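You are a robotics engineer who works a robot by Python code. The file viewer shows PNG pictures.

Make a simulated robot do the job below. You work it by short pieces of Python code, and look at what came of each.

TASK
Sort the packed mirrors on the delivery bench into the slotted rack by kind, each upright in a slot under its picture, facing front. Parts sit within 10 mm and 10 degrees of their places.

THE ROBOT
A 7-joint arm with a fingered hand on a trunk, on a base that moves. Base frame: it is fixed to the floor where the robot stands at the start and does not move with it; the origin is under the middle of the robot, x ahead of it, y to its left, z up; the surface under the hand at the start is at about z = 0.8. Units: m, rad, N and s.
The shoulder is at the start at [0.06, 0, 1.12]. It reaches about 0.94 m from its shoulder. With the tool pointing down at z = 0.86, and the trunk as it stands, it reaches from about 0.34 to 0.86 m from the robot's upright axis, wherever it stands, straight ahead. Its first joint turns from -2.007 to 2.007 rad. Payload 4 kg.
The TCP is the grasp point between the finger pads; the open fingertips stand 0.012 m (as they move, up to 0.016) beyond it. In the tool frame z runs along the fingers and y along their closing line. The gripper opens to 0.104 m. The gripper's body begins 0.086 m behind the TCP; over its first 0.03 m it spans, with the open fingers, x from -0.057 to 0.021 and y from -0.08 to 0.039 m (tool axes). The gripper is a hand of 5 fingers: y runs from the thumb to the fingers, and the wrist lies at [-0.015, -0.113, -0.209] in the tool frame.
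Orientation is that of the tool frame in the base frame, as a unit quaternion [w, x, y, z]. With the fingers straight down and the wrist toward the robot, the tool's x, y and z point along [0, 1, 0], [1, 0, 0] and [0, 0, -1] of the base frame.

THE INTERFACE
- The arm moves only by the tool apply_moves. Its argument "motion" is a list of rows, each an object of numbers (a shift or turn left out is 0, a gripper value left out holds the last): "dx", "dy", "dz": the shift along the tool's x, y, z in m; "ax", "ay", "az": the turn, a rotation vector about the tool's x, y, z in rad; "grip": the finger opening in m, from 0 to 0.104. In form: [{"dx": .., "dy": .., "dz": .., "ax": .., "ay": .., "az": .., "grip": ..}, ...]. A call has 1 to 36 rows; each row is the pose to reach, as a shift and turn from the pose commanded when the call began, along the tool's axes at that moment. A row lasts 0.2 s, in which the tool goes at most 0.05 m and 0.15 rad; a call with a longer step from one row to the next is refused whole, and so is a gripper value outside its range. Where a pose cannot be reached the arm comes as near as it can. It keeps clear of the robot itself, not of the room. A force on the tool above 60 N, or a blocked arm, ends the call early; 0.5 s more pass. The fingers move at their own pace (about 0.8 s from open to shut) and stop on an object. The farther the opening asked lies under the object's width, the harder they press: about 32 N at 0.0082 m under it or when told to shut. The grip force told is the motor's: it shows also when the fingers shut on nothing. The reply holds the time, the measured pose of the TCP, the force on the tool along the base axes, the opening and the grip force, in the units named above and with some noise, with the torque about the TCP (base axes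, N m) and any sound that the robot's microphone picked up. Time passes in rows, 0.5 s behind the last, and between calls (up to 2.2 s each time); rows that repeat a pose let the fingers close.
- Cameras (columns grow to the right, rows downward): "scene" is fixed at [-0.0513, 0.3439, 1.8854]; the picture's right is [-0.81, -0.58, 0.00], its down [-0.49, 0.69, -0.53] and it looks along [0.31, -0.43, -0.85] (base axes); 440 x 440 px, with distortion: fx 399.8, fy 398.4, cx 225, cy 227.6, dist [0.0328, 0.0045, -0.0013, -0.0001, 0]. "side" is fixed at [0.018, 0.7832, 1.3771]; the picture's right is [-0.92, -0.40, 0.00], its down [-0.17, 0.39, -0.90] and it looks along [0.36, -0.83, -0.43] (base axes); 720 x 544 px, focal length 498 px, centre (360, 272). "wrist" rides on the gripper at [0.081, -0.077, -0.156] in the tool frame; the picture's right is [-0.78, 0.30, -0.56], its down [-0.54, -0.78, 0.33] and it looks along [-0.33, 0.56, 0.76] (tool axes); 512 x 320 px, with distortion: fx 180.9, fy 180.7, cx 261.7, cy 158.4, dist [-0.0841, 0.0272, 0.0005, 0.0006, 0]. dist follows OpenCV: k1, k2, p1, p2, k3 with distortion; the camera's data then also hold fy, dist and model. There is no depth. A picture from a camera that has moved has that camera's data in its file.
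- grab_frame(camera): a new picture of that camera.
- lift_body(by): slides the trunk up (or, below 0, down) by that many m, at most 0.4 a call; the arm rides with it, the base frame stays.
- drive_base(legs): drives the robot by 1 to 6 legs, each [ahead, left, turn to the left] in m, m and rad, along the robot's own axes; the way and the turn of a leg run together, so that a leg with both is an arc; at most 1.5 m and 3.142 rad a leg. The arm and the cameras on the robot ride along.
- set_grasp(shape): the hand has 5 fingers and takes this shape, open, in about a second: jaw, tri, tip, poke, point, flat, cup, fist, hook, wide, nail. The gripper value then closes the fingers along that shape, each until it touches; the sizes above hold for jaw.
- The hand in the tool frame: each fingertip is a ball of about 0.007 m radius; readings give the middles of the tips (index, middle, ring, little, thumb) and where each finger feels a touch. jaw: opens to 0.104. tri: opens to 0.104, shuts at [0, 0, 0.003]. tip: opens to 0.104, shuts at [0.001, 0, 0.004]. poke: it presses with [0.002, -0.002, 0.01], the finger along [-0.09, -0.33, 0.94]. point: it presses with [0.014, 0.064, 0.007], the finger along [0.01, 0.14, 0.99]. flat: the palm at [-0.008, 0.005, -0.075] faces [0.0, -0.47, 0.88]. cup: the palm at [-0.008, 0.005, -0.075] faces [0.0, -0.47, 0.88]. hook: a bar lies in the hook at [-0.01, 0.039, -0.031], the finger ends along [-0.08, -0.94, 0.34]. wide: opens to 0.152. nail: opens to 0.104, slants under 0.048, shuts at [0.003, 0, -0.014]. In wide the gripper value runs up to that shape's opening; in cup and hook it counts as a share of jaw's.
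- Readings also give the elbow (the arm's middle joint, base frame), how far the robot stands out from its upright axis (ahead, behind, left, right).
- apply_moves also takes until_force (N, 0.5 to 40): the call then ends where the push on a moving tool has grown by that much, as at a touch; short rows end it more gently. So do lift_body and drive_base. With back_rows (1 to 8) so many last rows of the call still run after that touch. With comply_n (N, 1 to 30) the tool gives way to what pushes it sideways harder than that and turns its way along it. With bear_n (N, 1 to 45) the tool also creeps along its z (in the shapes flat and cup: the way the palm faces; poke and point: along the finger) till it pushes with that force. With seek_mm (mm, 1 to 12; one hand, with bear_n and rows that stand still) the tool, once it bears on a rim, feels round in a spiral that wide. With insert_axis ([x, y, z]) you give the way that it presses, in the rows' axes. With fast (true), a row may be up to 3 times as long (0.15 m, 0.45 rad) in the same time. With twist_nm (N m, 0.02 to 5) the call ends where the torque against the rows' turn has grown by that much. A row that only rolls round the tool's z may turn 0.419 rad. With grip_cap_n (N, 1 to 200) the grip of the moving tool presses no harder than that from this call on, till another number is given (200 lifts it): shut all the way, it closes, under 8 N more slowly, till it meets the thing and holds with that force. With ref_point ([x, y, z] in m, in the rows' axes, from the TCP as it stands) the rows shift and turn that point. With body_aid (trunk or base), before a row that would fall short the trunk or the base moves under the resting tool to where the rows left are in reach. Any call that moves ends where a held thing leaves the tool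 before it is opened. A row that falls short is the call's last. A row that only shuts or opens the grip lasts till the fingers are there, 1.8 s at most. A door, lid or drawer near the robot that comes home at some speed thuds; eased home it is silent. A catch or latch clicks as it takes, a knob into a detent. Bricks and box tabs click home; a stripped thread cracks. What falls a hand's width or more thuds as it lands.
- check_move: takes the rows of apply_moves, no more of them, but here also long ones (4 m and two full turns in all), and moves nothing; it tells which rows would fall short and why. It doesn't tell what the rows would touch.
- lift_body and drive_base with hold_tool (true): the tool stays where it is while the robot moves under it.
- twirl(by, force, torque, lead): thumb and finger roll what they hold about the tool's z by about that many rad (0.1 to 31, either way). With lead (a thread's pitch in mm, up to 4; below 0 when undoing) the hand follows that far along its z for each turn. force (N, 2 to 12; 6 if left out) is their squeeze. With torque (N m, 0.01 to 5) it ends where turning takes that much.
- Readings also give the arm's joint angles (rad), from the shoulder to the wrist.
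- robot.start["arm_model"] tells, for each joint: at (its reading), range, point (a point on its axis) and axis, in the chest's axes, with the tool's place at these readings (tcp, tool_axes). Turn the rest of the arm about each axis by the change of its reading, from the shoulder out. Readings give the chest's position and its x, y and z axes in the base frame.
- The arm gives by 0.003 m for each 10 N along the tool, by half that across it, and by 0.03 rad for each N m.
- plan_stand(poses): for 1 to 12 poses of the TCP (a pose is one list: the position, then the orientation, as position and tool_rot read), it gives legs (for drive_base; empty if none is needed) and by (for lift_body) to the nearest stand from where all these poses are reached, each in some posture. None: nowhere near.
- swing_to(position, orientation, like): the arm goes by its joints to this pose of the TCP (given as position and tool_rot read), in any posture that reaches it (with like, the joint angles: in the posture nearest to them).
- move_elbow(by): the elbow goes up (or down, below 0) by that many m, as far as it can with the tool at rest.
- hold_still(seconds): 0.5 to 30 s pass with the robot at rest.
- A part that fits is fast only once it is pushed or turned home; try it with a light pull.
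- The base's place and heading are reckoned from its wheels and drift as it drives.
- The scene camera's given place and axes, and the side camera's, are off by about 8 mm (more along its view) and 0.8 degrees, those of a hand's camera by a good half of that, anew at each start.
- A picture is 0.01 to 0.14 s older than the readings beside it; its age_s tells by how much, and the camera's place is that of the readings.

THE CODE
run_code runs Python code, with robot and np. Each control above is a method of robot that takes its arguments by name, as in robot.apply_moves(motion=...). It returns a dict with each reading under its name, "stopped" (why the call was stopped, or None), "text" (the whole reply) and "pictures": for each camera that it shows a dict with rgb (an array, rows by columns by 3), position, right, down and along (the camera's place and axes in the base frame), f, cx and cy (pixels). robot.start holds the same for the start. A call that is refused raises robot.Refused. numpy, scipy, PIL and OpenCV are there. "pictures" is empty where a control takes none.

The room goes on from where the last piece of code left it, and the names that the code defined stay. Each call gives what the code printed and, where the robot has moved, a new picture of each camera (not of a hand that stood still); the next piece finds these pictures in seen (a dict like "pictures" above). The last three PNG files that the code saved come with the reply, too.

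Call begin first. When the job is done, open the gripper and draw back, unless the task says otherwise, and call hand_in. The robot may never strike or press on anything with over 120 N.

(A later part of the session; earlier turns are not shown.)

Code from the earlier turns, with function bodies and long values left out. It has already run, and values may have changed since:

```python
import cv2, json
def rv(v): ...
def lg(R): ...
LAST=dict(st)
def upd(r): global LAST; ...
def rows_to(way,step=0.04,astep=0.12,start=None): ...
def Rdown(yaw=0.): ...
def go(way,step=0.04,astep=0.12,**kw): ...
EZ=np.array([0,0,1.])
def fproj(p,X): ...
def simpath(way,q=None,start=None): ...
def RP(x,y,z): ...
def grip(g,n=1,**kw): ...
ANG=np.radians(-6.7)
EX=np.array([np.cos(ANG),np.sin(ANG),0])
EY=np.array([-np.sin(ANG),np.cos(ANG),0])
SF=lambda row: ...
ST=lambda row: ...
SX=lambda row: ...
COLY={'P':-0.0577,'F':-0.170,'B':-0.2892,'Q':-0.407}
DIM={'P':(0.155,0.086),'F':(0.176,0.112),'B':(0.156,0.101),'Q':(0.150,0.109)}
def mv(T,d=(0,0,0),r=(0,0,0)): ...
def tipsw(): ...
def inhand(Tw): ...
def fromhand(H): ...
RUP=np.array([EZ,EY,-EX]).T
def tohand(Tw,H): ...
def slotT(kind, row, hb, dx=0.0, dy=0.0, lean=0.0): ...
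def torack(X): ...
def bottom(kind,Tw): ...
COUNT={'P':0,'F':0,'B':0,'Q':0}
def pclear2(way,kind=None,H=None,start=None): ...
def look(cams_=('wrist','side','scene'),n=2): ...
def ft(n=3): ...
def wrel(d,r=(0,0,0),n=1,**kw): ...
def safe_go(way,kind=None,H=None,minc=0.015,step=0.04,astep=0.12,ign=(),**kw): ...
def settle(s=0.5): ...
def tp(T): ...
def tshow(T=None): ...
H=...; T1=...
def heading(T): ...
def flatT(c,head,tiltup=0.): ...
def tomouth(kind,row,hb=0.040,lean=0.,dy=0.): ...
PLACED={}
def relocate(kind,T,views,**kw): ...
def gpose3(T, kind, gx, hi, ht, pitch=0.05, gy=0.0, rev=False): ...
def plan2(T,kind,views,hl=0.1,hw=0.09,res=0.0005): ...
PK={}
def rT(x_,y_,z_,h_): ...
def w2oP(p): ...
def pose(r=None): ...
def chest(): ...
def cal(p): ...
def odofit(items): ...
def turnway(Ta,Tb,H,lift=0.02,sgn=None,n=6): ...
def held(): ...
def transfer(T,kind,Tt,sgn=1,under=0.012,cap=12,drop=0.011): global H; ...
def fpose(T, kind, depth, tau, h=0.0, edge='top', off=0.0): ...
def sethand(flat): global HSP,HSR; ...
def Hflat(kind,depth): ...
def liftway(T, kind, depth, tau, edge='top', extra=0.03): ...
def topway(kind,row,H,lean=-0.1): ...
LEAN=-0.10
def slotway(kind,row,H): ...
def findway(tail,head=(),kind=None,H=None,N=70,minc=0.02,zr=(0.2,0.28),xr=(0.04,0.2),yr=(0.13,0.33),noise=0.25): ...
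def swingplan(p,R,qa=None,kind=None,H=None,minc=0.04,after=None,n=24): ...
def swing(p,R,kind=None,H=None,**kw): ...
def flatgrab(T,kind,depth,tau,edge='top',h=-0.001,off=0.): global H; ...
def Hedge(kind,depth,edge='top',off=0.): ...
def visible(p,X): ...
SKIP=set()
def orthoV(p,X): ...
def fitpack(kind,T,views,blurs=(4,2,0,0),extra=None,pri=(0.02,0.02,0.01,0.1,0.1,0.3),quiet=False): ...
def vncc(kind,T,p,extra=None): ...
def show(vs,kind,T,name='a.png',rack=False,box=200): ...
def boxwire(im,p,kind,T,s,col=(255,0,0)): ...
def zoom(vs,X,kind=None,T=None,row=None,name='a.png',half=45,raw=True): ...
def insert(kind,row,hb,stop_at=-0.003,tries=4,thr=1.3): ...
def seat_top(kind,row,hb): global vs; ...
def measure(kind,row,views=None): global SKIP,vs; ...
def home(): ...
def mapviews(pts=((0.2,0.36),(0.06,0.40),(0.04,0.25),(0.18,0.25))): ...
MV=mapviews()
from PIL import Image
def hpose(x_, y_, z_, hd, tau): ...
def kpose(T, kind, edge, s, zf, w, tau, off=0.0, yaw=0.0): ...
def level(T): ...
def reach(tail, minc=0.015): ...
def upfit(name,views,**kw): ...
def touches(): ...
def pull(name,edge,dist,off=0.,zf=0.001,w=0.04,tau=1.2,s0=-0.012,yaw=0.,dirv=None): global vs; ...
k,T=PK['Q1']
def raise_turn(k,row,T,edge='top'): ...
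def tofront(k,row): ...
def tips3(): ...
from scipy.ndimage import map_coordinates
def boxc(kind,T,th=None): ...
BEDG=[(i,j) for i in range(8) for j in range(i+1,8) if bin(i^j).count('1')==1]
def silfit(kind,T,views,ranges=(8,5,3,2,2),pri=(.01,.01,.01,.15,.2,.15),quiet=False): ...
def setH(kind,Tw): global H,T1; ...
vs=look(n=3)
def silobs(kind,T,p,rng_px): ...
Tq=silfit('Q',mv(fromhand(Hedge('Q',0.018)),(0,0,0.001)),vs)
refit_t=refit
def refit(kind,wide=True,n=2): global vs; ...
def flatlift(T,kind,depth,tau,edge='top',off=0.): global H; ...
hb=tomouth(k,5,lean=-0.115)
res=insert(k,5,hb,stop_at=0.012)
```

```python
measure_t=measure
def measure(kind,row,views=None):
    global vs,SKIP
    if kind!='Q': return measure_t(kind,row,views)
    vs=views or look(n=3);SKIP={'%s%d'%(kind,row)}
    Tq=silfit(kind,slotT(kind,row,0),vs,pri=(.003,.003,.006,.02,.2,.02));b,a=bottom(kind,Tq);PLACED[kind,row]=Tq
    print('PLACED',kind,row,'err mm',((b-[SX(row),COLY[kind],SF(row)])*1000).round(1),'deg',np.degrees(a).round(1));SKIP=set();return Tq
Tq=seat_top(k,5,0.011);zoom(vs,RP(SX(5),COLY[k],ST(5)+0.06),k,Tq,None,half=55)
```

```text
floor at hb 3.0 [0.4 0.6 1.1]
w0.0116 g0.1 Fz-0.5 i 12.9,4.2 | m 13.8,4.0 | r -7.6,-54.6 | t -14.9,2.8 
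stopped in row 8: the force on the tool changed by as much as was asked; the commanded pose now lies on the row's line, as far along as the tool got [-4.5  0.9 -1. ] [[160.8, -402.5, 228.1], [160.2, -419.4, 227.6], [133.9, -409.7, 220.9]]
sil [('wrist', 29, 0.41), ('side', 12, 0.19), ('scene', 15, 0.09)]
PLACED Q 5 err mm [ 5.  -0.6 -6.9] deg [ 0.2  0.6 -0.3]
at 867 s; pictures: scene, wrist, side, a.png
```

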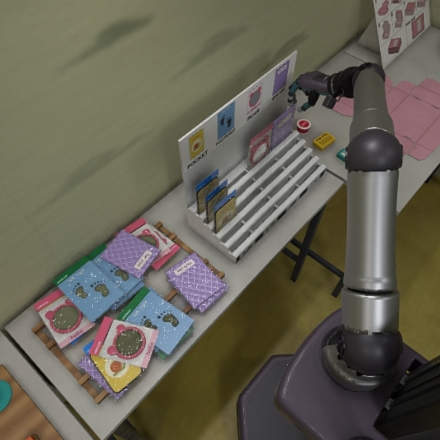

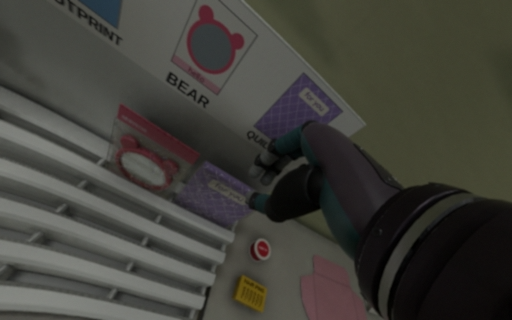

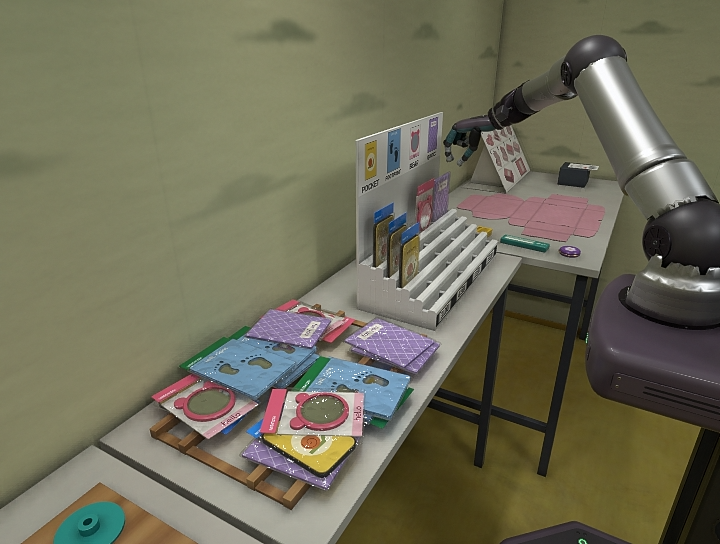

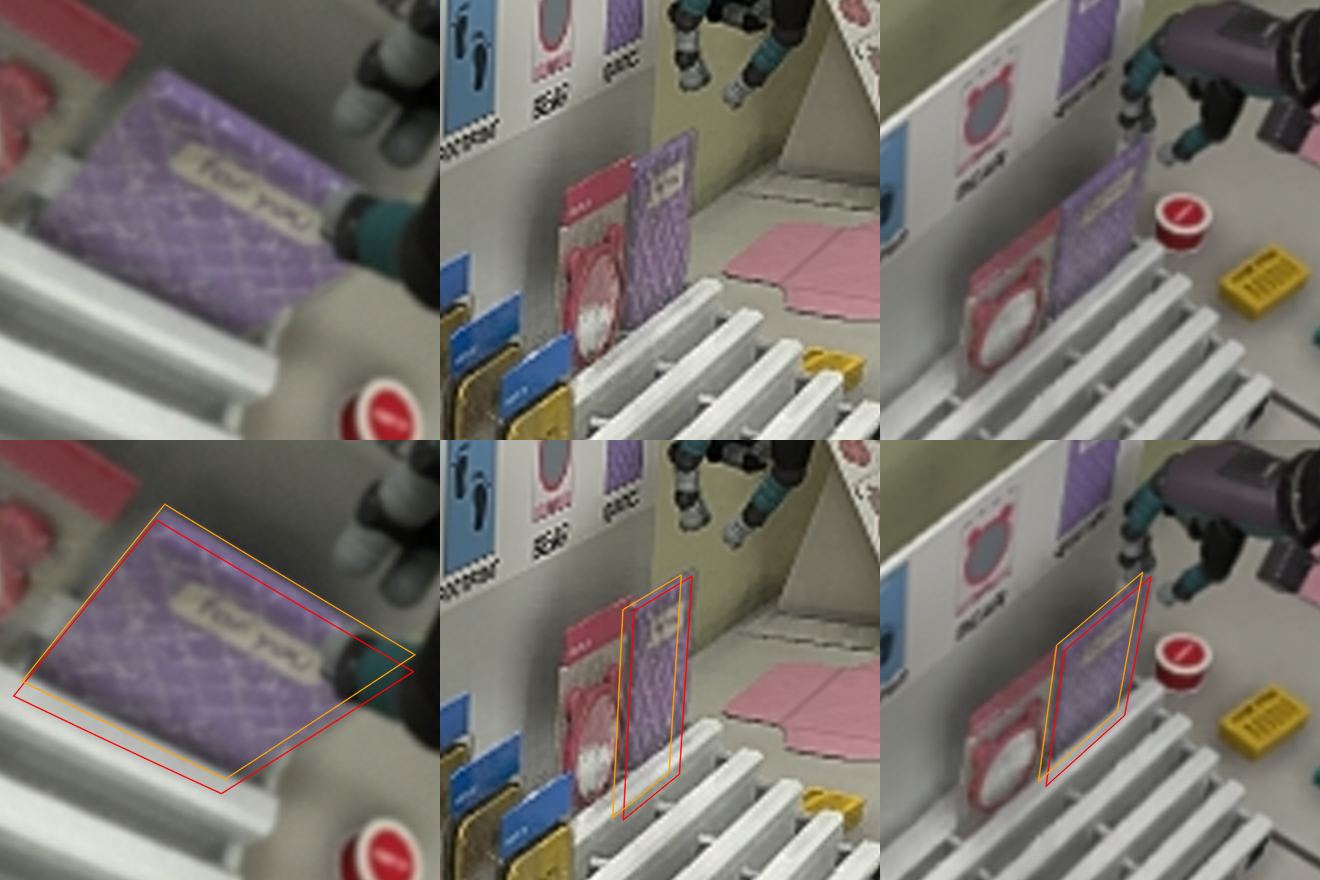

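```python
del PK['Q1']
home()
def cpose(T,kind,h,gx=0.,rev=False): return gpose3(T,kind,gx,h,h,rev=rev)
def cageway(T,Tt,kind,h,sgn,gx=0.,rev=False,via=None):
    dh=(heading(Tt)-heading(T)+np.pi)%(2*np.pi)-np.pi
    if sgn and dh*sgn<0: dh+=sgn*2*np.pi
    c=T[0].copy();way=[]
    if via is not None: c=RP(via[0],via[1],0);c[2]=T[0][2];way.append(cpose(flatT(c,heading(T)),kind,h,gx,rev))
    n=max(1,int(abs(dh)/0.2))
    for s in np.linspace(0,1,n+1)[1:]: way.append(cpose(flatT(c,heading(T)+dh*s),kind,h,gx,rev))
    e=Tt[0].copy();e[2]=T[0][2];way.append(cpose(flatT(e,heading(T)+dh),kind,h,gx,rev));return way
def cagehover(name,Tt,sgn,gx=0.,rev=False,via=None):
    global vs
    k,T=PK[name];T=level(T)
    if LAST['shape']!='wide': upd(robot.set_grasp(shape='wide'));sethand(False)
    grip(DIM[k][1]+0.014)
    tail=[cpose(T,k,0.09,gx,rev),cpose(T,k,0.0,gx,rev)]+cageway(T,Tt,k,0.0,sgn,gx,rev,via)
    print(pclear2(tail[1:],start=tail[0]))
    reach(tail);settle();v1=look(['wrist'])
    safe_go([cpose(T,k,0.03,gx,rev)],ign=('heap',),minc=0.008);settle();vs=look()
    T=upfit(name,v1+vs);Image.fromarray(plan2(T,k,v1+vs+MV[:-1]*0)).save('a.png');print(LAST['joint angles'],simpath(tail[1:]));return T
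Tt=rT(0.003,0.345,0.045,np.pi)
T=cagehover('B2',Tt,1,via=(0.025,0.36))
```

```text
swing 0.88 0.12 0.11 [-0.18  0.38  0.06  1.68 -0.22  0.71  1.01] -> [-0.197, 0.38, 0.03, 1.688, -0.204, 0.71, 0.995]
{'heap': (-0.012, 0), 'P3': (0.197, 15), 'P4': (0.203, 15), 'P5': (0.213, 15)}
way score 1.00 [-1.07  1.26 -1.08  1.72 -1.3  -1.47  0.92] 70
B rack [ 51.3 373.1  44.7] head 0.478 n [ 0.005 -0.003  1.   ] ncc [0.84, 0.76, 0.83, 0.63]
[-0.97, 0.944, -0.264, 1.414, -0.504, 1.033, 2.208] (array([-1.0786,  1.2712, -1.0907,  1.7207, -1.2886, -1.4816,  0.9138]), np.float64(8.958319222118431e-05), np.float64(0.12887357087361423), np.float64(0.5255461839521898))
at 884 s; pictures: scene, wrist, side, a.png
```

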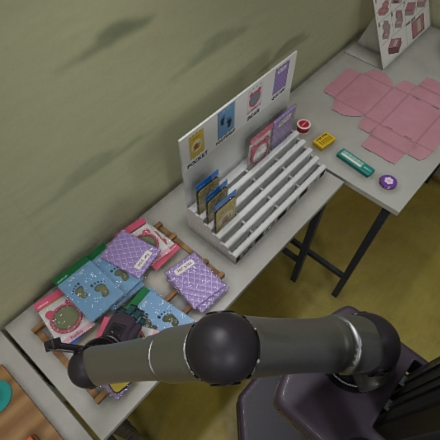

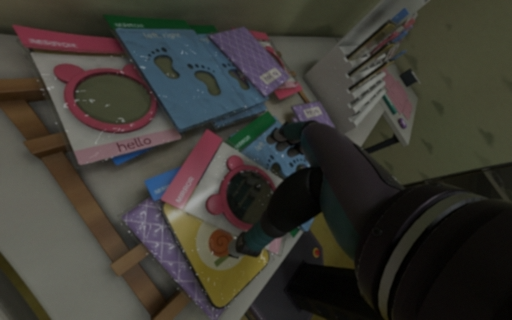

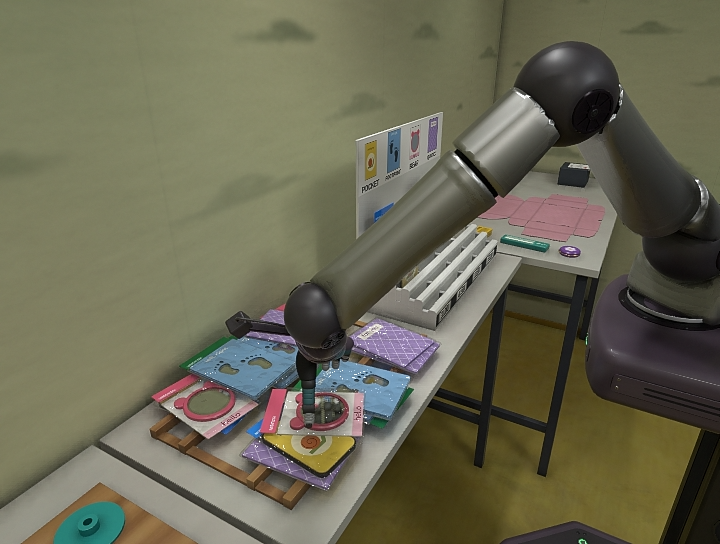

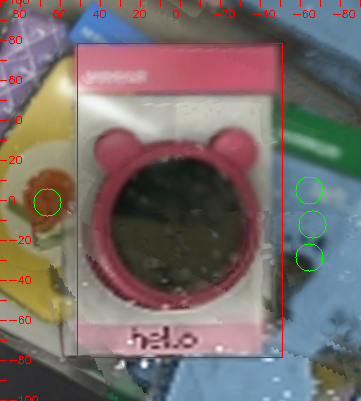

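```python
def cagedown(name,h=0.0005,gx=0.,rev=False,cap=4,under=0.006):
    k,T=PK[name];T=level(T)
    go([cpose(T,k,0.008,gx,rev)],step=0.008,astep=0.06);settle();tshow(T)
    r=go([cpose(T,k,h,gx,rev)],step=0.001,until_force=1.8);settle();print('touch' if r['stopped'] else 'free',end=' ');tshow(T)
    grip(DIM[k][1]-under,grip_cap_n=cap);settle(1.0);tshow(T);print((tp(T)[[0,1,2,4],:2]*1000).round(1).tolist())
cagedown('B2')
```

```text
w0.1152 g0.2 Fz-0.3 i 65.3,-1.3 | m 66.5,0.8 | r 65.1,-3.1 | t -65.6,-2.5 h[9.1 6.2 9.4 8.9]
free w0.1152 g0.1 Fz0.1 i 65.3,-1.3 | m 66.5,0.8 | r 65.1,-3.1 | t -65.6,-2.5 h[5.3 2.4 5.4 5.3]
w0.0979 g3.6 Fz2.9 i 53.9,3.7 >-3.9,0.5 | m 55.1,4.6 >-6.4,-1.0 | r 54.9,0.8 >-6.0,2.3 | t -58.5,1.6 >5.9,1.0 h[ 1.  -0.8  2.1  2.1]
[[5.8, -52.9], [-11.7, -54.0], [-26.9, -53.7], [0.4, 59.5]]
at 890 s; pictures: scene, wrist, side
```

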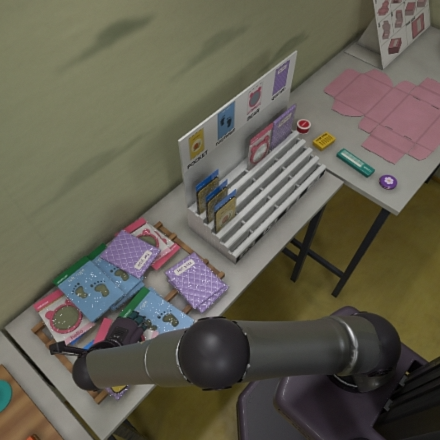

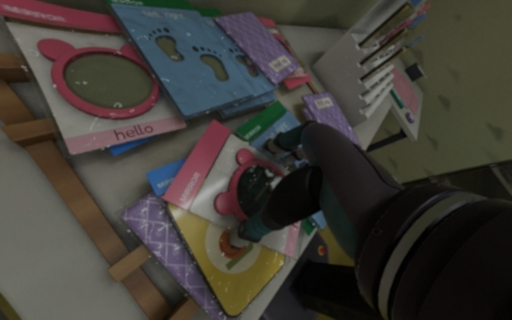

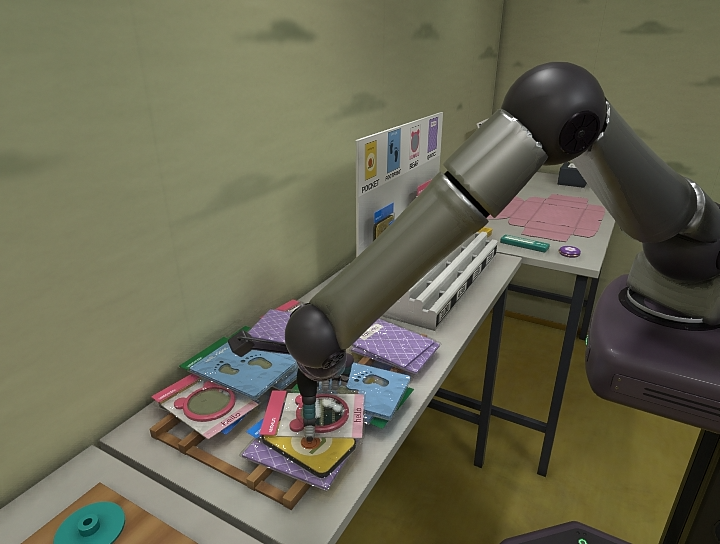

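```python
def unload(T,fmax=0.8,nmax=4):
    for i in range(nmax):
        F=ft(2)[0]
        if F[2]<fmax: break
        wrel(EZ*0.0007)
    print('Fz',F[2].round(1),'raised',i,end=' ');tshow(T)
def cageturn(name,Tt,sgn,via=None,part=3):
    global H
    k,T=PK[name];T=level(T);H=inhand(T)
    dh=(heading(Tt)-heading(T)+np.pi)%(2*np.pi)-np.pi
    if sgn and dh*sgn<0: dh+=sgn*2*np.pi
    c=T[0].copy();segs=[]
    if via is not None: c=RP(via[0],via[1],0);c[2]=T[0][2];segs.append([flatT(c,heading(T))])
    n=max(1,int(np.ceil(abs(dh)/0.9)))
    for i in range(n): segs.append([flatT(c,heading(T)+dh*(i+s)/n) for s in np.linspace(0,1,6)[1:]])
    e=Tt[0].copy();e[2]=T[0][2];segs.append([flatT(e,heading(T)+dh)])
    for sg in segs:
        r=go([tohand(t_,H) for t_ in sg],step=0.004 if len(sg)==1 else 0.01,astep=0.06,until_force=4);settle();tshow(sg[-1])
        PK[name]=(k,fromhand(H))
        if r['stopped'] or sum(touches())<2: print('STOP',r['stopped']);return False
    return True
def cageopen(name):
    global vs
    k,T=PK[name];grip(DIM[k][1]+0.008);settle();wrel(EZ*0.02,n=3);wrel(EZ*0.06,n=3);settle();vs=look()
    PK[name]=(k,relocate(k,level(T),vs,dxy=0.012,dh=0.15));show(vs,k,PK[name][1])
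unload(level(PK['B2'][1]))
if cageturn('B2',Tt,1,via=(0.025,0.36)): cageopen('B2')
```

```text
Fz 0.4 raised 3 w0.0955 g3.0 Fz0.3 i 53.9,3.7 >-4.6,1.2 | m 55.1,4.2 >-6.4,-0.1 | r 54.9,0.8 >-6.7,2.4 | t -57.6,2.1 >4.2,1.9 h[2.2 0.8 3.4 2.8]
in hand: centre [-1.5 -0.6  5.2] rot [ 0.006 -0.052 -0.004]
w0.0986 g3.6 Fz1.8 i 53.3,3.8 >-5.2,2.0 | m 53.8,4.1 >-6.1,0.7 | r 51.9,-0.6 >-4.3,5.1 | t -58.7,1.7 >4.4,3.6 h[1.9 0.7 4.5 3.1]
w0.0957 g4.1 Fz2.4 i 54.2,4.1 >-6.0,3.2 | m 53.8,4.1 >-4.9,2.1 | r 51.9,-0.6 >-4.0,5.6 | t -58.3,2.2 >5.5,4.1 h[2.5 1.6 5.4 3.6]
w0.0990 g3.9 Fz3.3 i 54.2,4.1 >-4.9,2.5 | m 54.2,3.6 >-5.6,2.9 | r 52.2,0.1 >-2.9,4.8 | t -57.9,1.9 >5.1,3.9 h[1.9 1.6 4.2 3. ]
STOP stopped in row 4: the force on the tool changed by as much as was asked; the commanded pose now lies on the row's line, as far along as the tool got
at 904 s; pictures: scene, wrist, side
```

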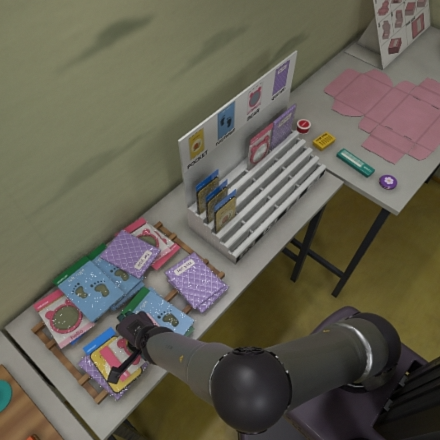

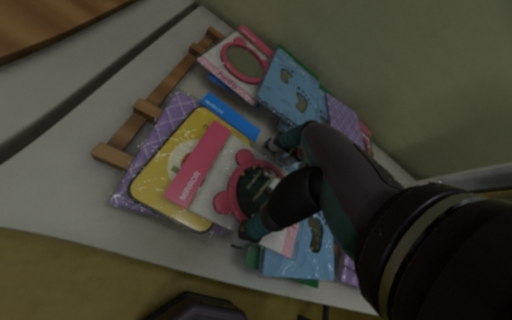

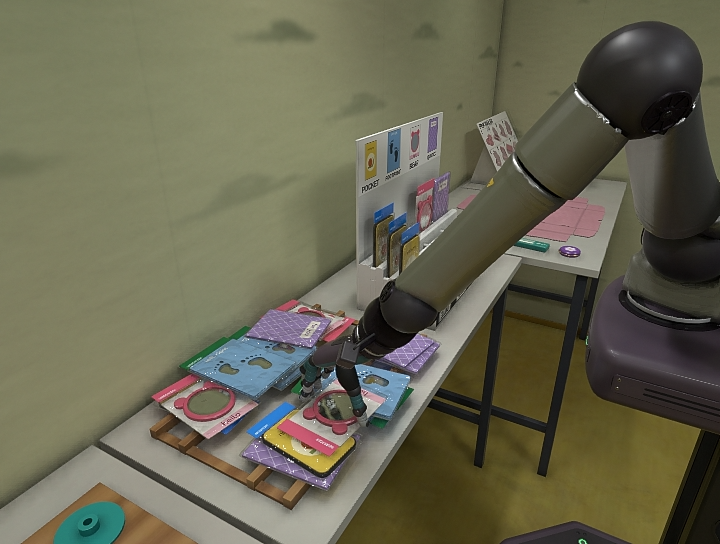

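```python
def cageturn(name,Tt,sgn,via=None,thr=7):
    global H
    k,T=PK[name];T=level(T);H=inhand(T)
    dh=(heading(Tt)-heading(T)+np.pi)%(2*np.pi)-np.pi
    if sgn and dh*sgn<0: dh+=sgn*2*np.pi
    c=T[0].copy();segs=[]
    if via is not None: c=RP(via[0],via[1],0);c[2]=T[0][2];segs.append([flatT(c,heading(T))])
    n=int(np.ceil(abs(dh)/0.7))
    for i in range(n): segs.append([flatT(c,heading(T)+dh*(i+s)/n) for s in np.linspace(0,1,6)[1:]])
    e=Tt[0].copy();e[2]=T[0][2];segs.append([flatT(e,heading(T)+dh)])
    for sg in segs:
        r=go([tohand(t_,H) for t_ in sg],step=0.004 if len(sg)==1 else 0.01,astep=0.04,until_force=thr);settle();tshow(sg[-1])
        PK[name]=(k,fromhand(H))
        if r['stopped'] or sum(touches())<2: print('STOP',r['stopped']);return False
    return True
print(heading(PK['B2'][1])-ANG)
grip(DIM['B'][1]-0.006,grip_cap_n=2.5);settle();tshow()
if cageturn('B2',Tt,1): cageopen('B2')
```

```text
1.4953111967106407
w0.1001 g2.7 Fz3.1 i 54.6,4.0 >-5.6,1.4 | m 54.2,3.6 >-4.8,2.3 | r 52.8,0.5 >-3.6,5.1 | t -57.9,1.9 >4.2,3.8 
in hand: centre [-1.6 -0.2  5. ] rot [ 0.005 -0.05  -0.003]
w0.0954 g0.0 Fz2.9 i 53.0,4.7 >-4.2,3.3 | m 54.2,3.6 >-5.9,3.1 | r 52.8,-0.2 | t -57.9,1.9 >3.6,4.2 h[3.1 3.3 6.3 4.3]
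w0.0987 g2.3 Fz5.4 i 54.4,4.5 >-6.0,0.3 | m 54.2,3.6 >-6.1,0.2 | r 52.8,-0.2 | t -58.6,1.5 >4.6,3.5 h[0.6 0.6 3.5 3.7]
w0.1012 g2.4 Fz5.0 i 54.4,4.5 >-5.1,1.1 | m 54.2,3.6 >-6.0,1.9 | r 52.8,-0.2 | t -58.7,1.5 >5.1,2.3 h[1.1 1.1 4.  2.4]
w0.1008 g2.3 Fz4.3 i 54.4,4.5 >-5.4,0.7 | m 54.2,3.6 >-6.7,0.6 | r 54.4,0.2 | t -58.8,2.5 >5.9,1.8 h[0.9 1.  3.5 1.9]
B rack [ -0.5 342.2  44.8] head 3.084 n [-0.001  0.008  1.   ] ncc [0.8, 0.83, 0.87]
at 926 s; pictures: scene, wrist, side, a.png
```

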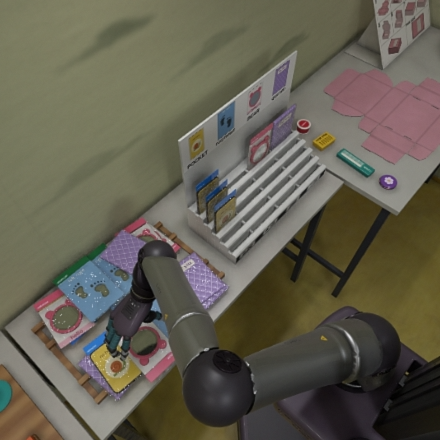

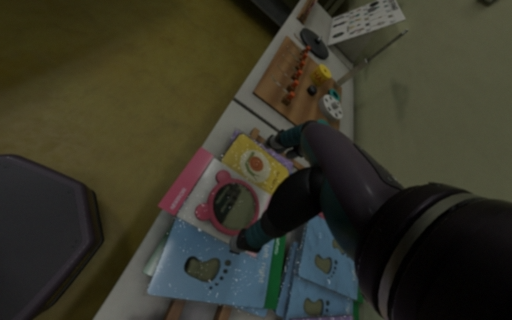

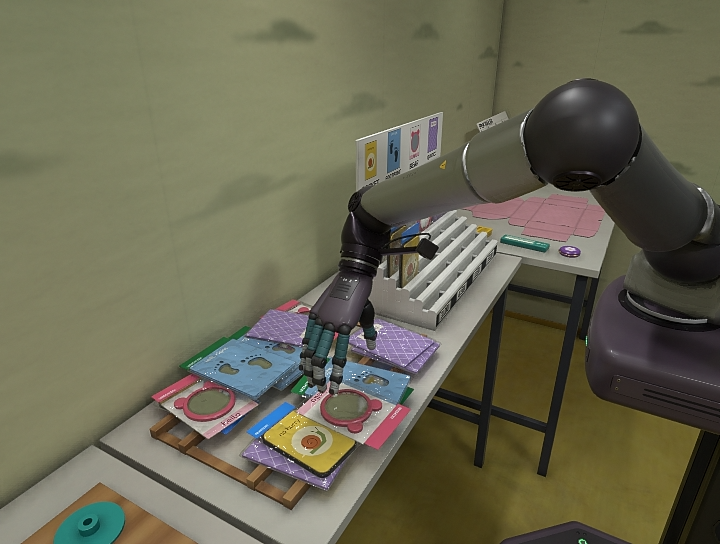

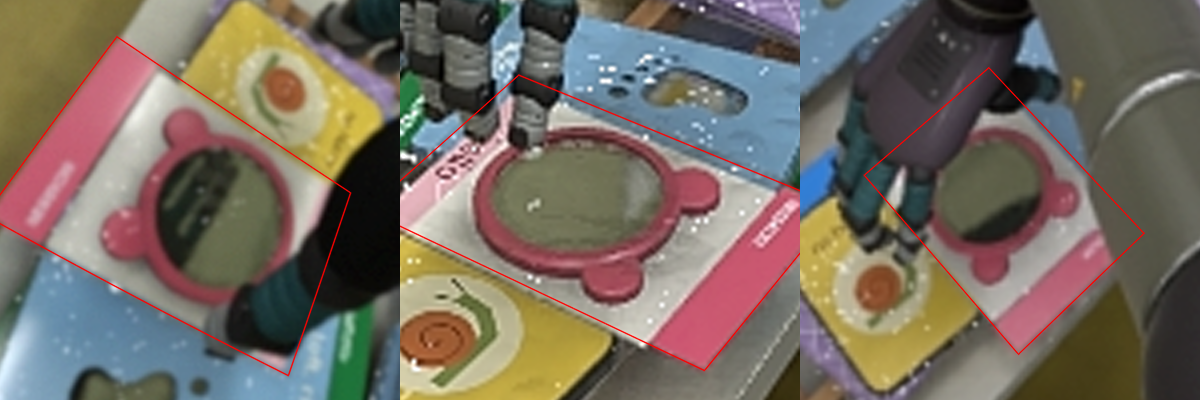

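```python
def totri(w=0.026):
    if LAST['shape']!='tri':
        p,R=pose()
        if torack(p)[2]<0.11: wrel(EZ*(0.12-torack(p)[2]),n=3)
        upd(robot.set_grasp(shape='tri'))
    sethand(True);grip(w)
def fronthover(name,tau=0.4,w=0.026,h=0.):
    global vs
    k,T=PK[name];T=level(T);totri(w)
    tail=[fpose(T,k,-0.03,tau,0.08),fpose(T,k,-0.025,tau,h),fpose(T,k,0.017,tau,h)]
    reach(tail);settle();v1=look(['wrist'])
    safe_go(tail[1:2],ign=('heap',));settle();vs=look();T=upfit(name,v1+vs);print(LAST['joint angles']);return level(T)
def seat_top(kind,row,hb,tl=0.6):
    global vs
    F0=ft(3)[0]
    while hb>-0.005:
        wrel(-EZ*0.002);hb-=0.002;F=ft(1)[0]-F0
        if F[2]>1.0:
            F=ft(2)[0]-F0
            if F[2]>1.0: break
    print('floor at hb %.1f'%(hb*1000),F.round(1))
    assert hb<0.0055
    wrel(EZ*0.001)
    grip(0.0145 if kind=='Q' else 0.012);settle()
    p,R=pose();b=torack(p+R@np.array([0,0,0.004]));R2=rv(EY*-tl)@Rdown(ANG);t2=RP(SX(row)+0.002,b[1],b[2]-0.001);o=np.array([0,0,0.004])
    Rm=R@rv(0.75*lg(R.T@R2));tm=RP(*b)+(t2-RP(*b))*0.3
    way=[(tm-Rm@o,Rm),(t2-R2@o,R2)];c=robot.check_move(motion=rows_to(way+[(way[-1][0]+EZ*0.04,R2)]))['text'];assert 'every row is in reach' in c,c
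    r=go(way,step=0.003,astep=0.04,until_force=2.5);settle();print(r['stopped'],ft(1)[0].round(1),(torack(tipsw()[[0,1,4]])*1000).round(1).tolist())
    wrel(EZ*0.036,n=8);wrel(EZ*0.02-EX*0.02,n=3);settle(1.0)
    COUNT[kind]=6-row;return measure(kind,row)
k='B';T=fronthover('B2')
if flatgrab(T,k,0.017,0.4) and flatlift(T,k,0.017,0.4): refit(k);show(vs,k,T1)
```

```text
swing 1.18 0.086 0.12 [-1.15  0.28 -0.03  2.17 -0.84  0.66 -1.29] -> [-1.19, 0.276, -0.073, 2.169, -0.827, 0.651, -1.307]
B rack [ -0.7 342.5  45.8] head 3.081 n [0.012 0.003 1.   ] ncc [0.79, 0.62, 0.79, 0.85]
[-1.419, 0.801, -0.342, 2.15, -1.403, 0.251, -0.513]
free [[68.8, 8.1, -23.4], [68.8, -9.3, -24.2], [52.7, -1.1, 13.8]]
w0.0245 g0.0 Fz-0.3 i 20.0,3.4 | m 20.6,3.7 | r -7.2,-55.4 | t -20.6,3.8 
w0.0001 g8.5 Fz-0.4 i 5.4,4.1 >-3.2,-2.3 | m 6.9,3.9 >-4.6,-1.8 | r -6.8,-63.7 | t -5.4,2.5 >4.0,2.9 
w0.0001 g8.4 Fz0.1 i 5.3,4.4 >-4.5,0.0 | m 5.5,1.3 >-4.6,1.0 | r -5.4,-64.4 | t -5.4,2.5 >3.7,1.2 
t951 w0.1 g13.3 7.8 5.1 4.5* | -7.9 5.4 1.5* | 0.6 -5.4 2.5*
ncc [0.11, 0.09, 0.45] pinch [56.4 -0.5 -2.1] rot [ 0.013 -0.011  0.081] bot [ 74.  337.4  73.8] [ 2.514 -0.025  1.697] g 13.5
at 951 s; pictures: scene, wrist, side, a.png
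```

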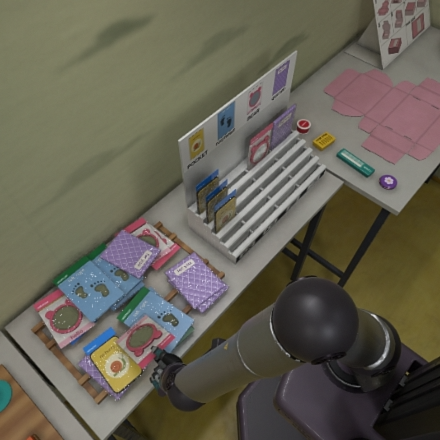

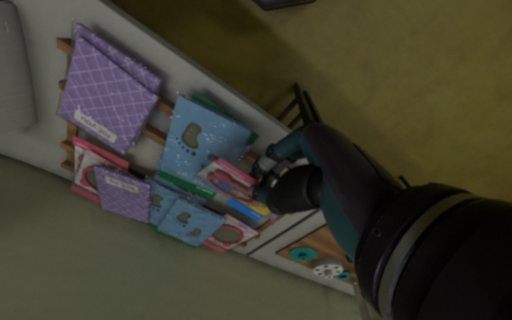

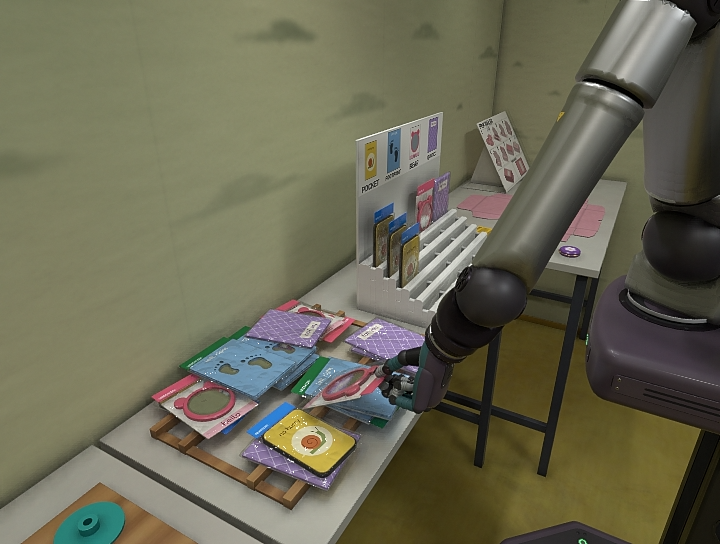

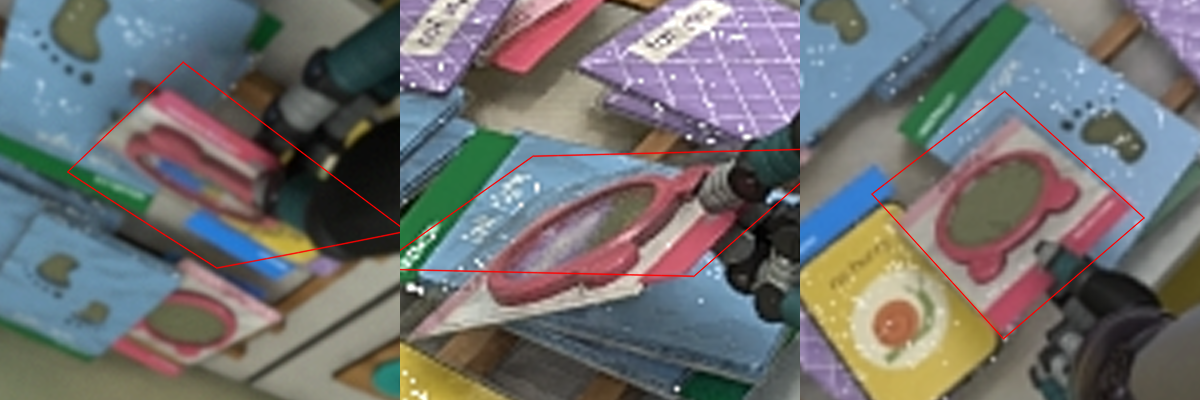

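```python
settle();print(LAST['touch'],LAST['mean force']);vs=look(n=3)
def handsearch(kind,views,depth=0.017,edge='top',rx=np.arange(-0.6,0.31,0.1),dd=(-0.008,0,0.008)):
    out=[]
    for a in rx:
        for d_ in dd:
            for rz in(-0.1,0,0.1):
                Hh=Hedge(kind,depth+d_,edge);o=np.array([0,0,0.004]);M=rv([a,0,rz]);Hh=(o+M@(Hh[0]-o),M@Hh[1]);Tw=fromhand(Hh)
                out.append((sum(vncc(kind,Tw,v)[0] for v in views),a,d_,rz,Tw))
    out.sort(key=lambda t:-t[0]);print([np.round(o[:4],3).tolist() for o in out[:4]]);return out[0][-1]
Tq=handsearch('B',vs,rx=np.arange(-0.6,0.61,0.1));Tq=fitpack('B',Tq,vs,blurs=(3,1.5,0,0),pri=(.01,.01,.01,.15,.2,.15));setH('B',Tq)
zoom(vs,Tq[0],'B',Tq,None,half=55)
```

```text
[[0.0079, 0.0012, 0.0044], [-0.0082, 0.0012, 0.0027], None, None, [0.0006, -0.0012, 0.0012]] [0.17, 0.07, -1.06]
[[1.7, -0.2, 0.0, 0.0], [1.31, -0.2, 0.008, 0.0], [1.22, -0.2, 0.0, -0.1], [1.18, -0.2, 0.008, -0.1]]
B rack [  3.1 342.   95.9] head 3.108 n [ 0.541 -0.097  0.835] ncc [0.53, 0.56, 0.75]
pinch [61.2 -0.2 -3.8] rot [-0.183 -0.023  0.005] bot [ 66.5 339.9  49.4] [2.728 0.015 1.471] g 12.5
at 952 s; pictures: scene, wrist, side, a.png
```

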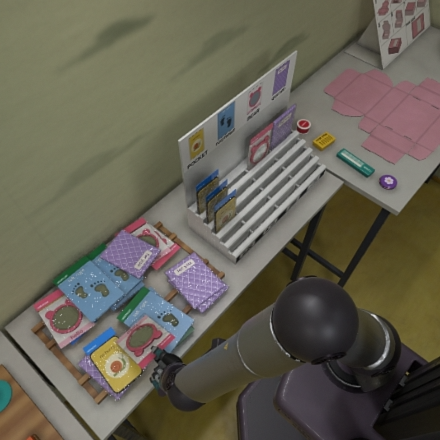

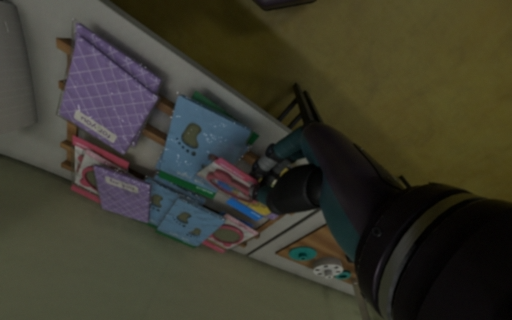

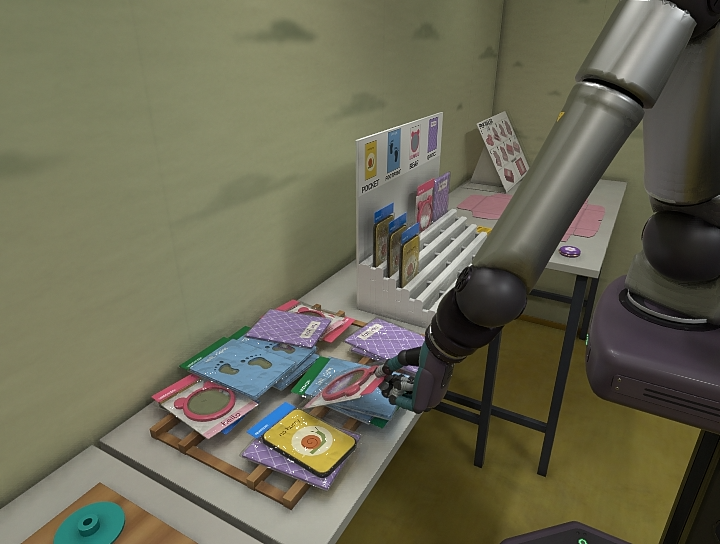

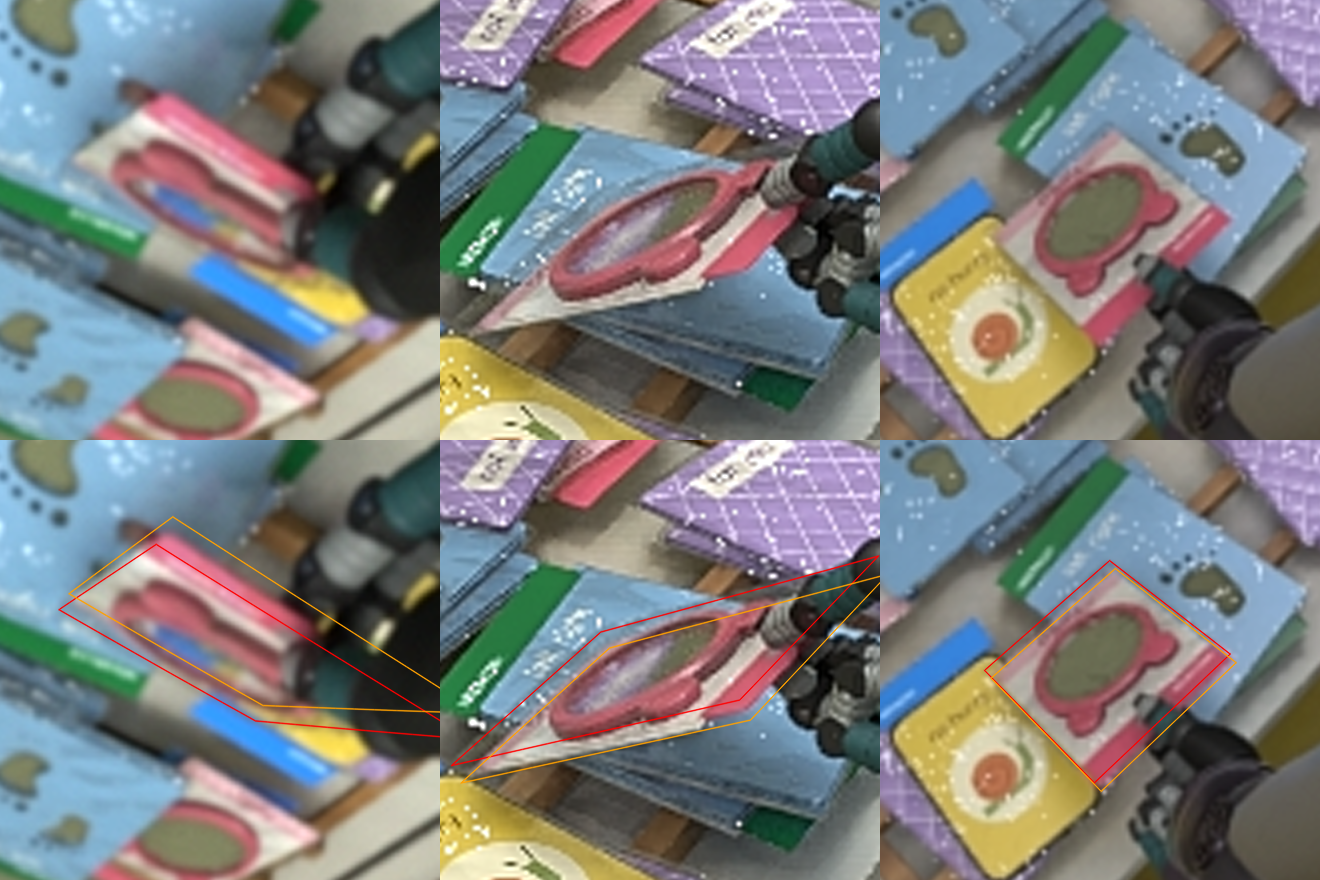

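```python
def refitS(k):
    global vs
    settle();vs=look(n=2)
    if k=='Q': setH(k,silfit(k,fromhand(Hedge(k,0.017)),vs,ranges=(9,6,4,3,2,2)));return
    Tq=handsearch(k,vs,rx=np.arange(-0.2,0.21,0.05));setH(k,fitpack(k,Tq,vs,blurs=(3,1.5,0,0),pri=(.01,.01,.01,.15,.2,.15)))
def raise_turn(k,row,T,edge='top'):
    global H
    p,R=pose();Rt=fpose(level(T),k,0.017,1.1)[1];b=torack(p)
    safe_go([(p+EZ*max(0,0.2-b[2]),R@rv(0.4*lg(R.T@Rt))),(RP(0.03,0.22,0.29),Rt)],k,H,ign=('heap',),step=0.02,astep=0.06);settle();tips3();assert held()
    H=Hedge(k,0.017)
    swing(*tohand((RP(0.03,0.14,0.255),RUP),H),k,H,after=slotway(k,row,H));refitS(k);tips3();assert held()
def tofront(k,row):
    safe_go(slotway(k,row,H)[:2],k,H,minc=0.010,step=0.03);refit(k)
    safe_go(slotway(k,row,H)[2:],k,H,minc=0.006,step=0.02);refit(k)
    zoom(vs,RP(SX(row),COLY[k],ST(row)+0.08),k,T1,row,half=55)
grip(0,grip_cap_n=16)
raise_turn(k,4,T);show(vs,k,T1,'b.png');tofront(k,4)
```

```text
t956 w0.1 g15.5 9.4 5.3 3.6* | -8.6 4.8 3.1* | 0.5 -4.9 2.4*
swing 0.84 0.054 0.03 [-0.05 -0.    0.08  1.97 -0.15  0.53  0.23] -> [-0.065, 0.005, 0.07, 1.972, -0.157, 0.529, 0.234]
[[1.36, -0.0, 0.0, 0.1], [1.32, -0.0, 0.0, 0.0], [1.31, -0.05, 0.0, 0.0], [1.25, 0.05, 0.0, 0.1]]
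B rack [ 30.1 139.4 255.3] head 1.750 n [-0.985  0.171 -0.01 ] ncc [0.56, 0.66, 0.4]
pinch [61.3 -1.6 -4.5] rot [-0.011 -0.036  0.056] bot [ 34.6 135.9 176.9] [-0.055 -0.009  0.041] g 15.8
t961 w0.1 g15.8 7.6 6.0 4.0* | -6.8 4.8 1.6* | 0.5 -4.9 2.4*
ncc [0.51, 0.59, 0.5] pinch [60.4 -3.2 -6. ] rot [-0.006 -0.033  0.048] bot [ -20.6 -286.7  127.3] [ 0.007 -0.047 -0.007] g 16.2
ncc [0.55, 0.67, 0.5] pinch [62.8 -3.3 -4.3] rot [ 0.013 -0.035  0.069] bot [ 103.7 -288.5  129.2] [-0.019 -0.084 -0.001] g 15.9
at 968 s; pictures: scene, wrist, side, b.png, a.png
```

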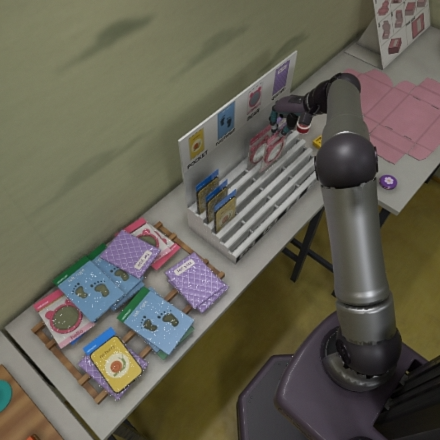

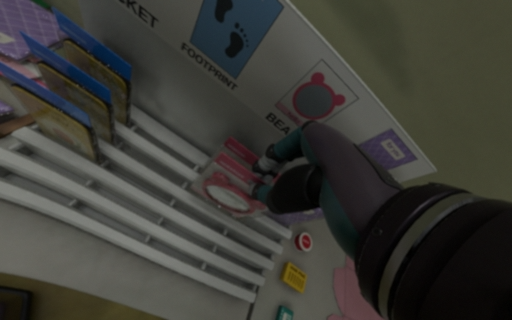

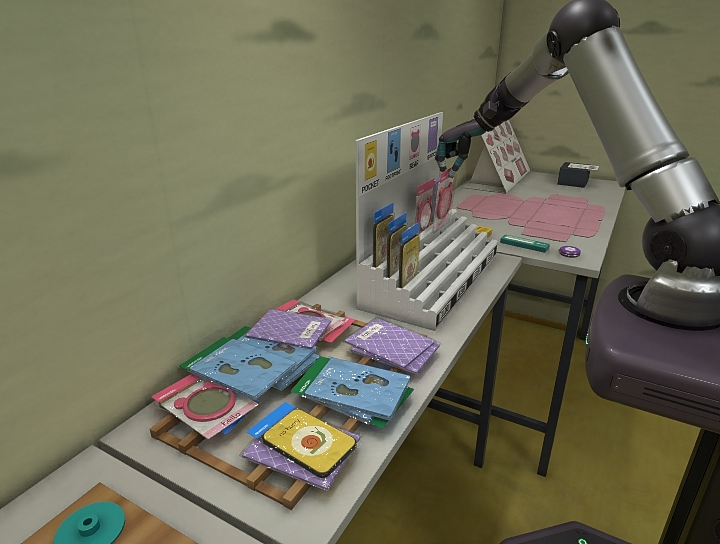

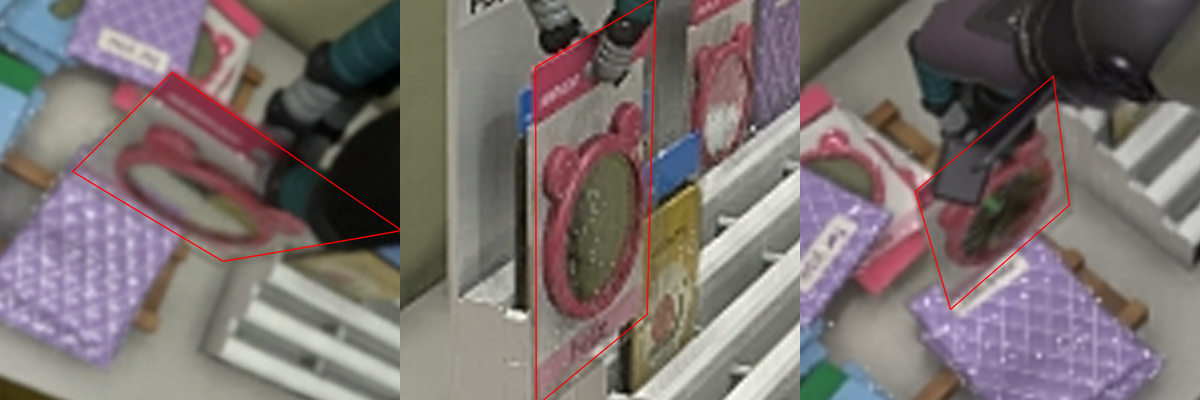

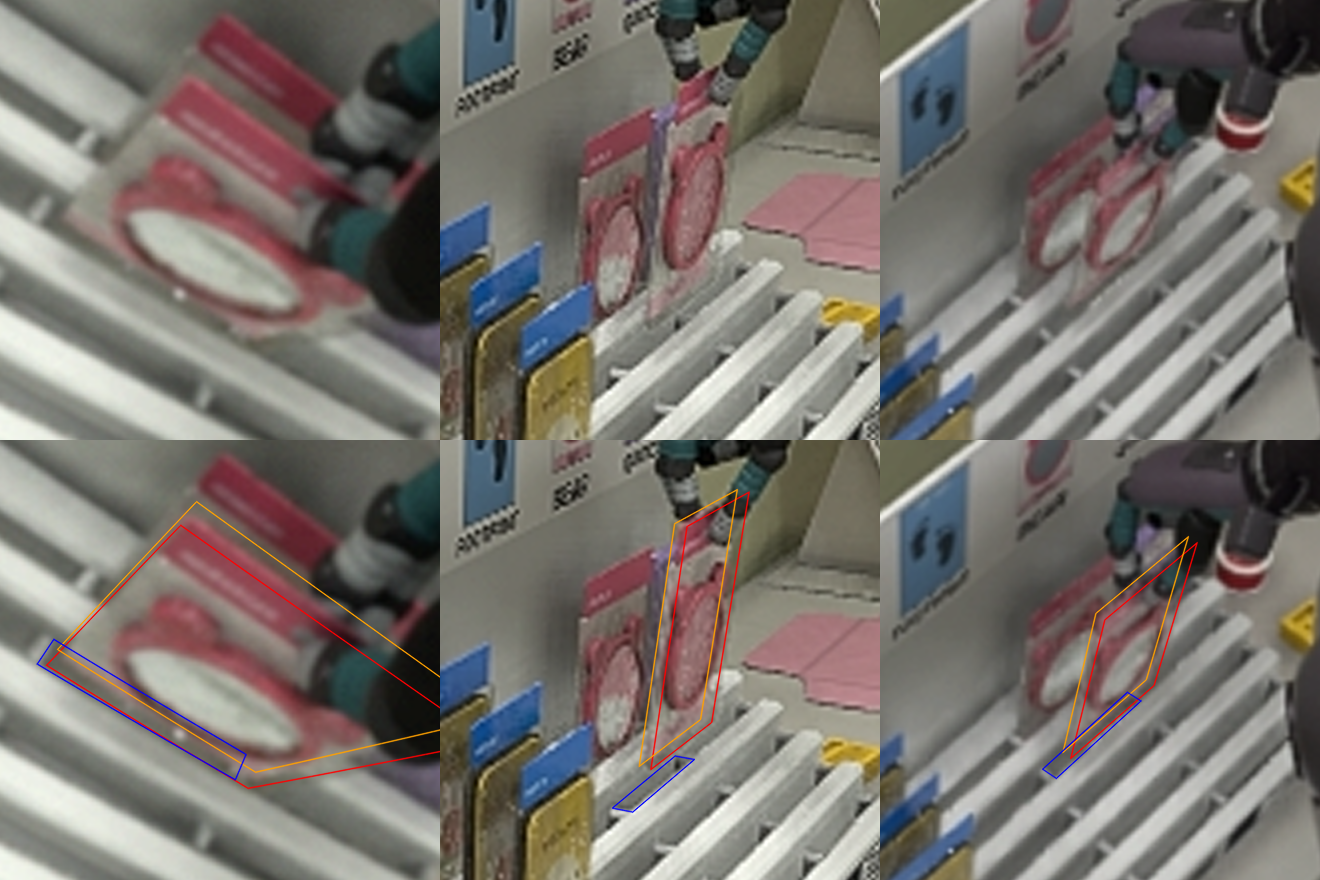

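```python
hb=tomouth(k,4,lean=-0.10);res=insert(k,4,hb,stop_at=0.012);print(res)
if res is True: Tq=seat_top(k,4,0.011)
else: refit(k,False);Tq=T1
zoom(vs,RP(SX(4),COLY[k],ST(4)+0.06),k,Tq,None,half=55)
```

```text
ncc [0.52, 0.63, 0.48] pinch [61.4 -4.4 -3.2] rot [ 0.012 -0.039  0.064] bot [ 113.7 -289.8  121. ] [-0.    -0.099  0.006] g 15.7
ncc [0.56, 0.64, 0.55] pinch [61.4 -4.5 -4.4] rot [ 0.012 -0.037  0.063] bot [ 116.6 -289.9  108.8] [ 0.002 -0.099  0.004] g 15.8
contact hb 34.0 [0.07 0.02 1.31] lever -20 touch [1, 1, 0, 0, 1]
[(36, -0.4, 0.2, 0.8)] stuck at 0.033999999999999996
0.033999999999999996
ncc [0.59, 0.65, 0.51] pinch [60.2 -4.4 -3.5] rot [ 0.061 -0.026  0.07 ] bot [ 110.  -288.   103.2] [-0.003 -0.055 -0.009] g 15.7
at 979 s; pictures: scene, wrist, side, a.png
```

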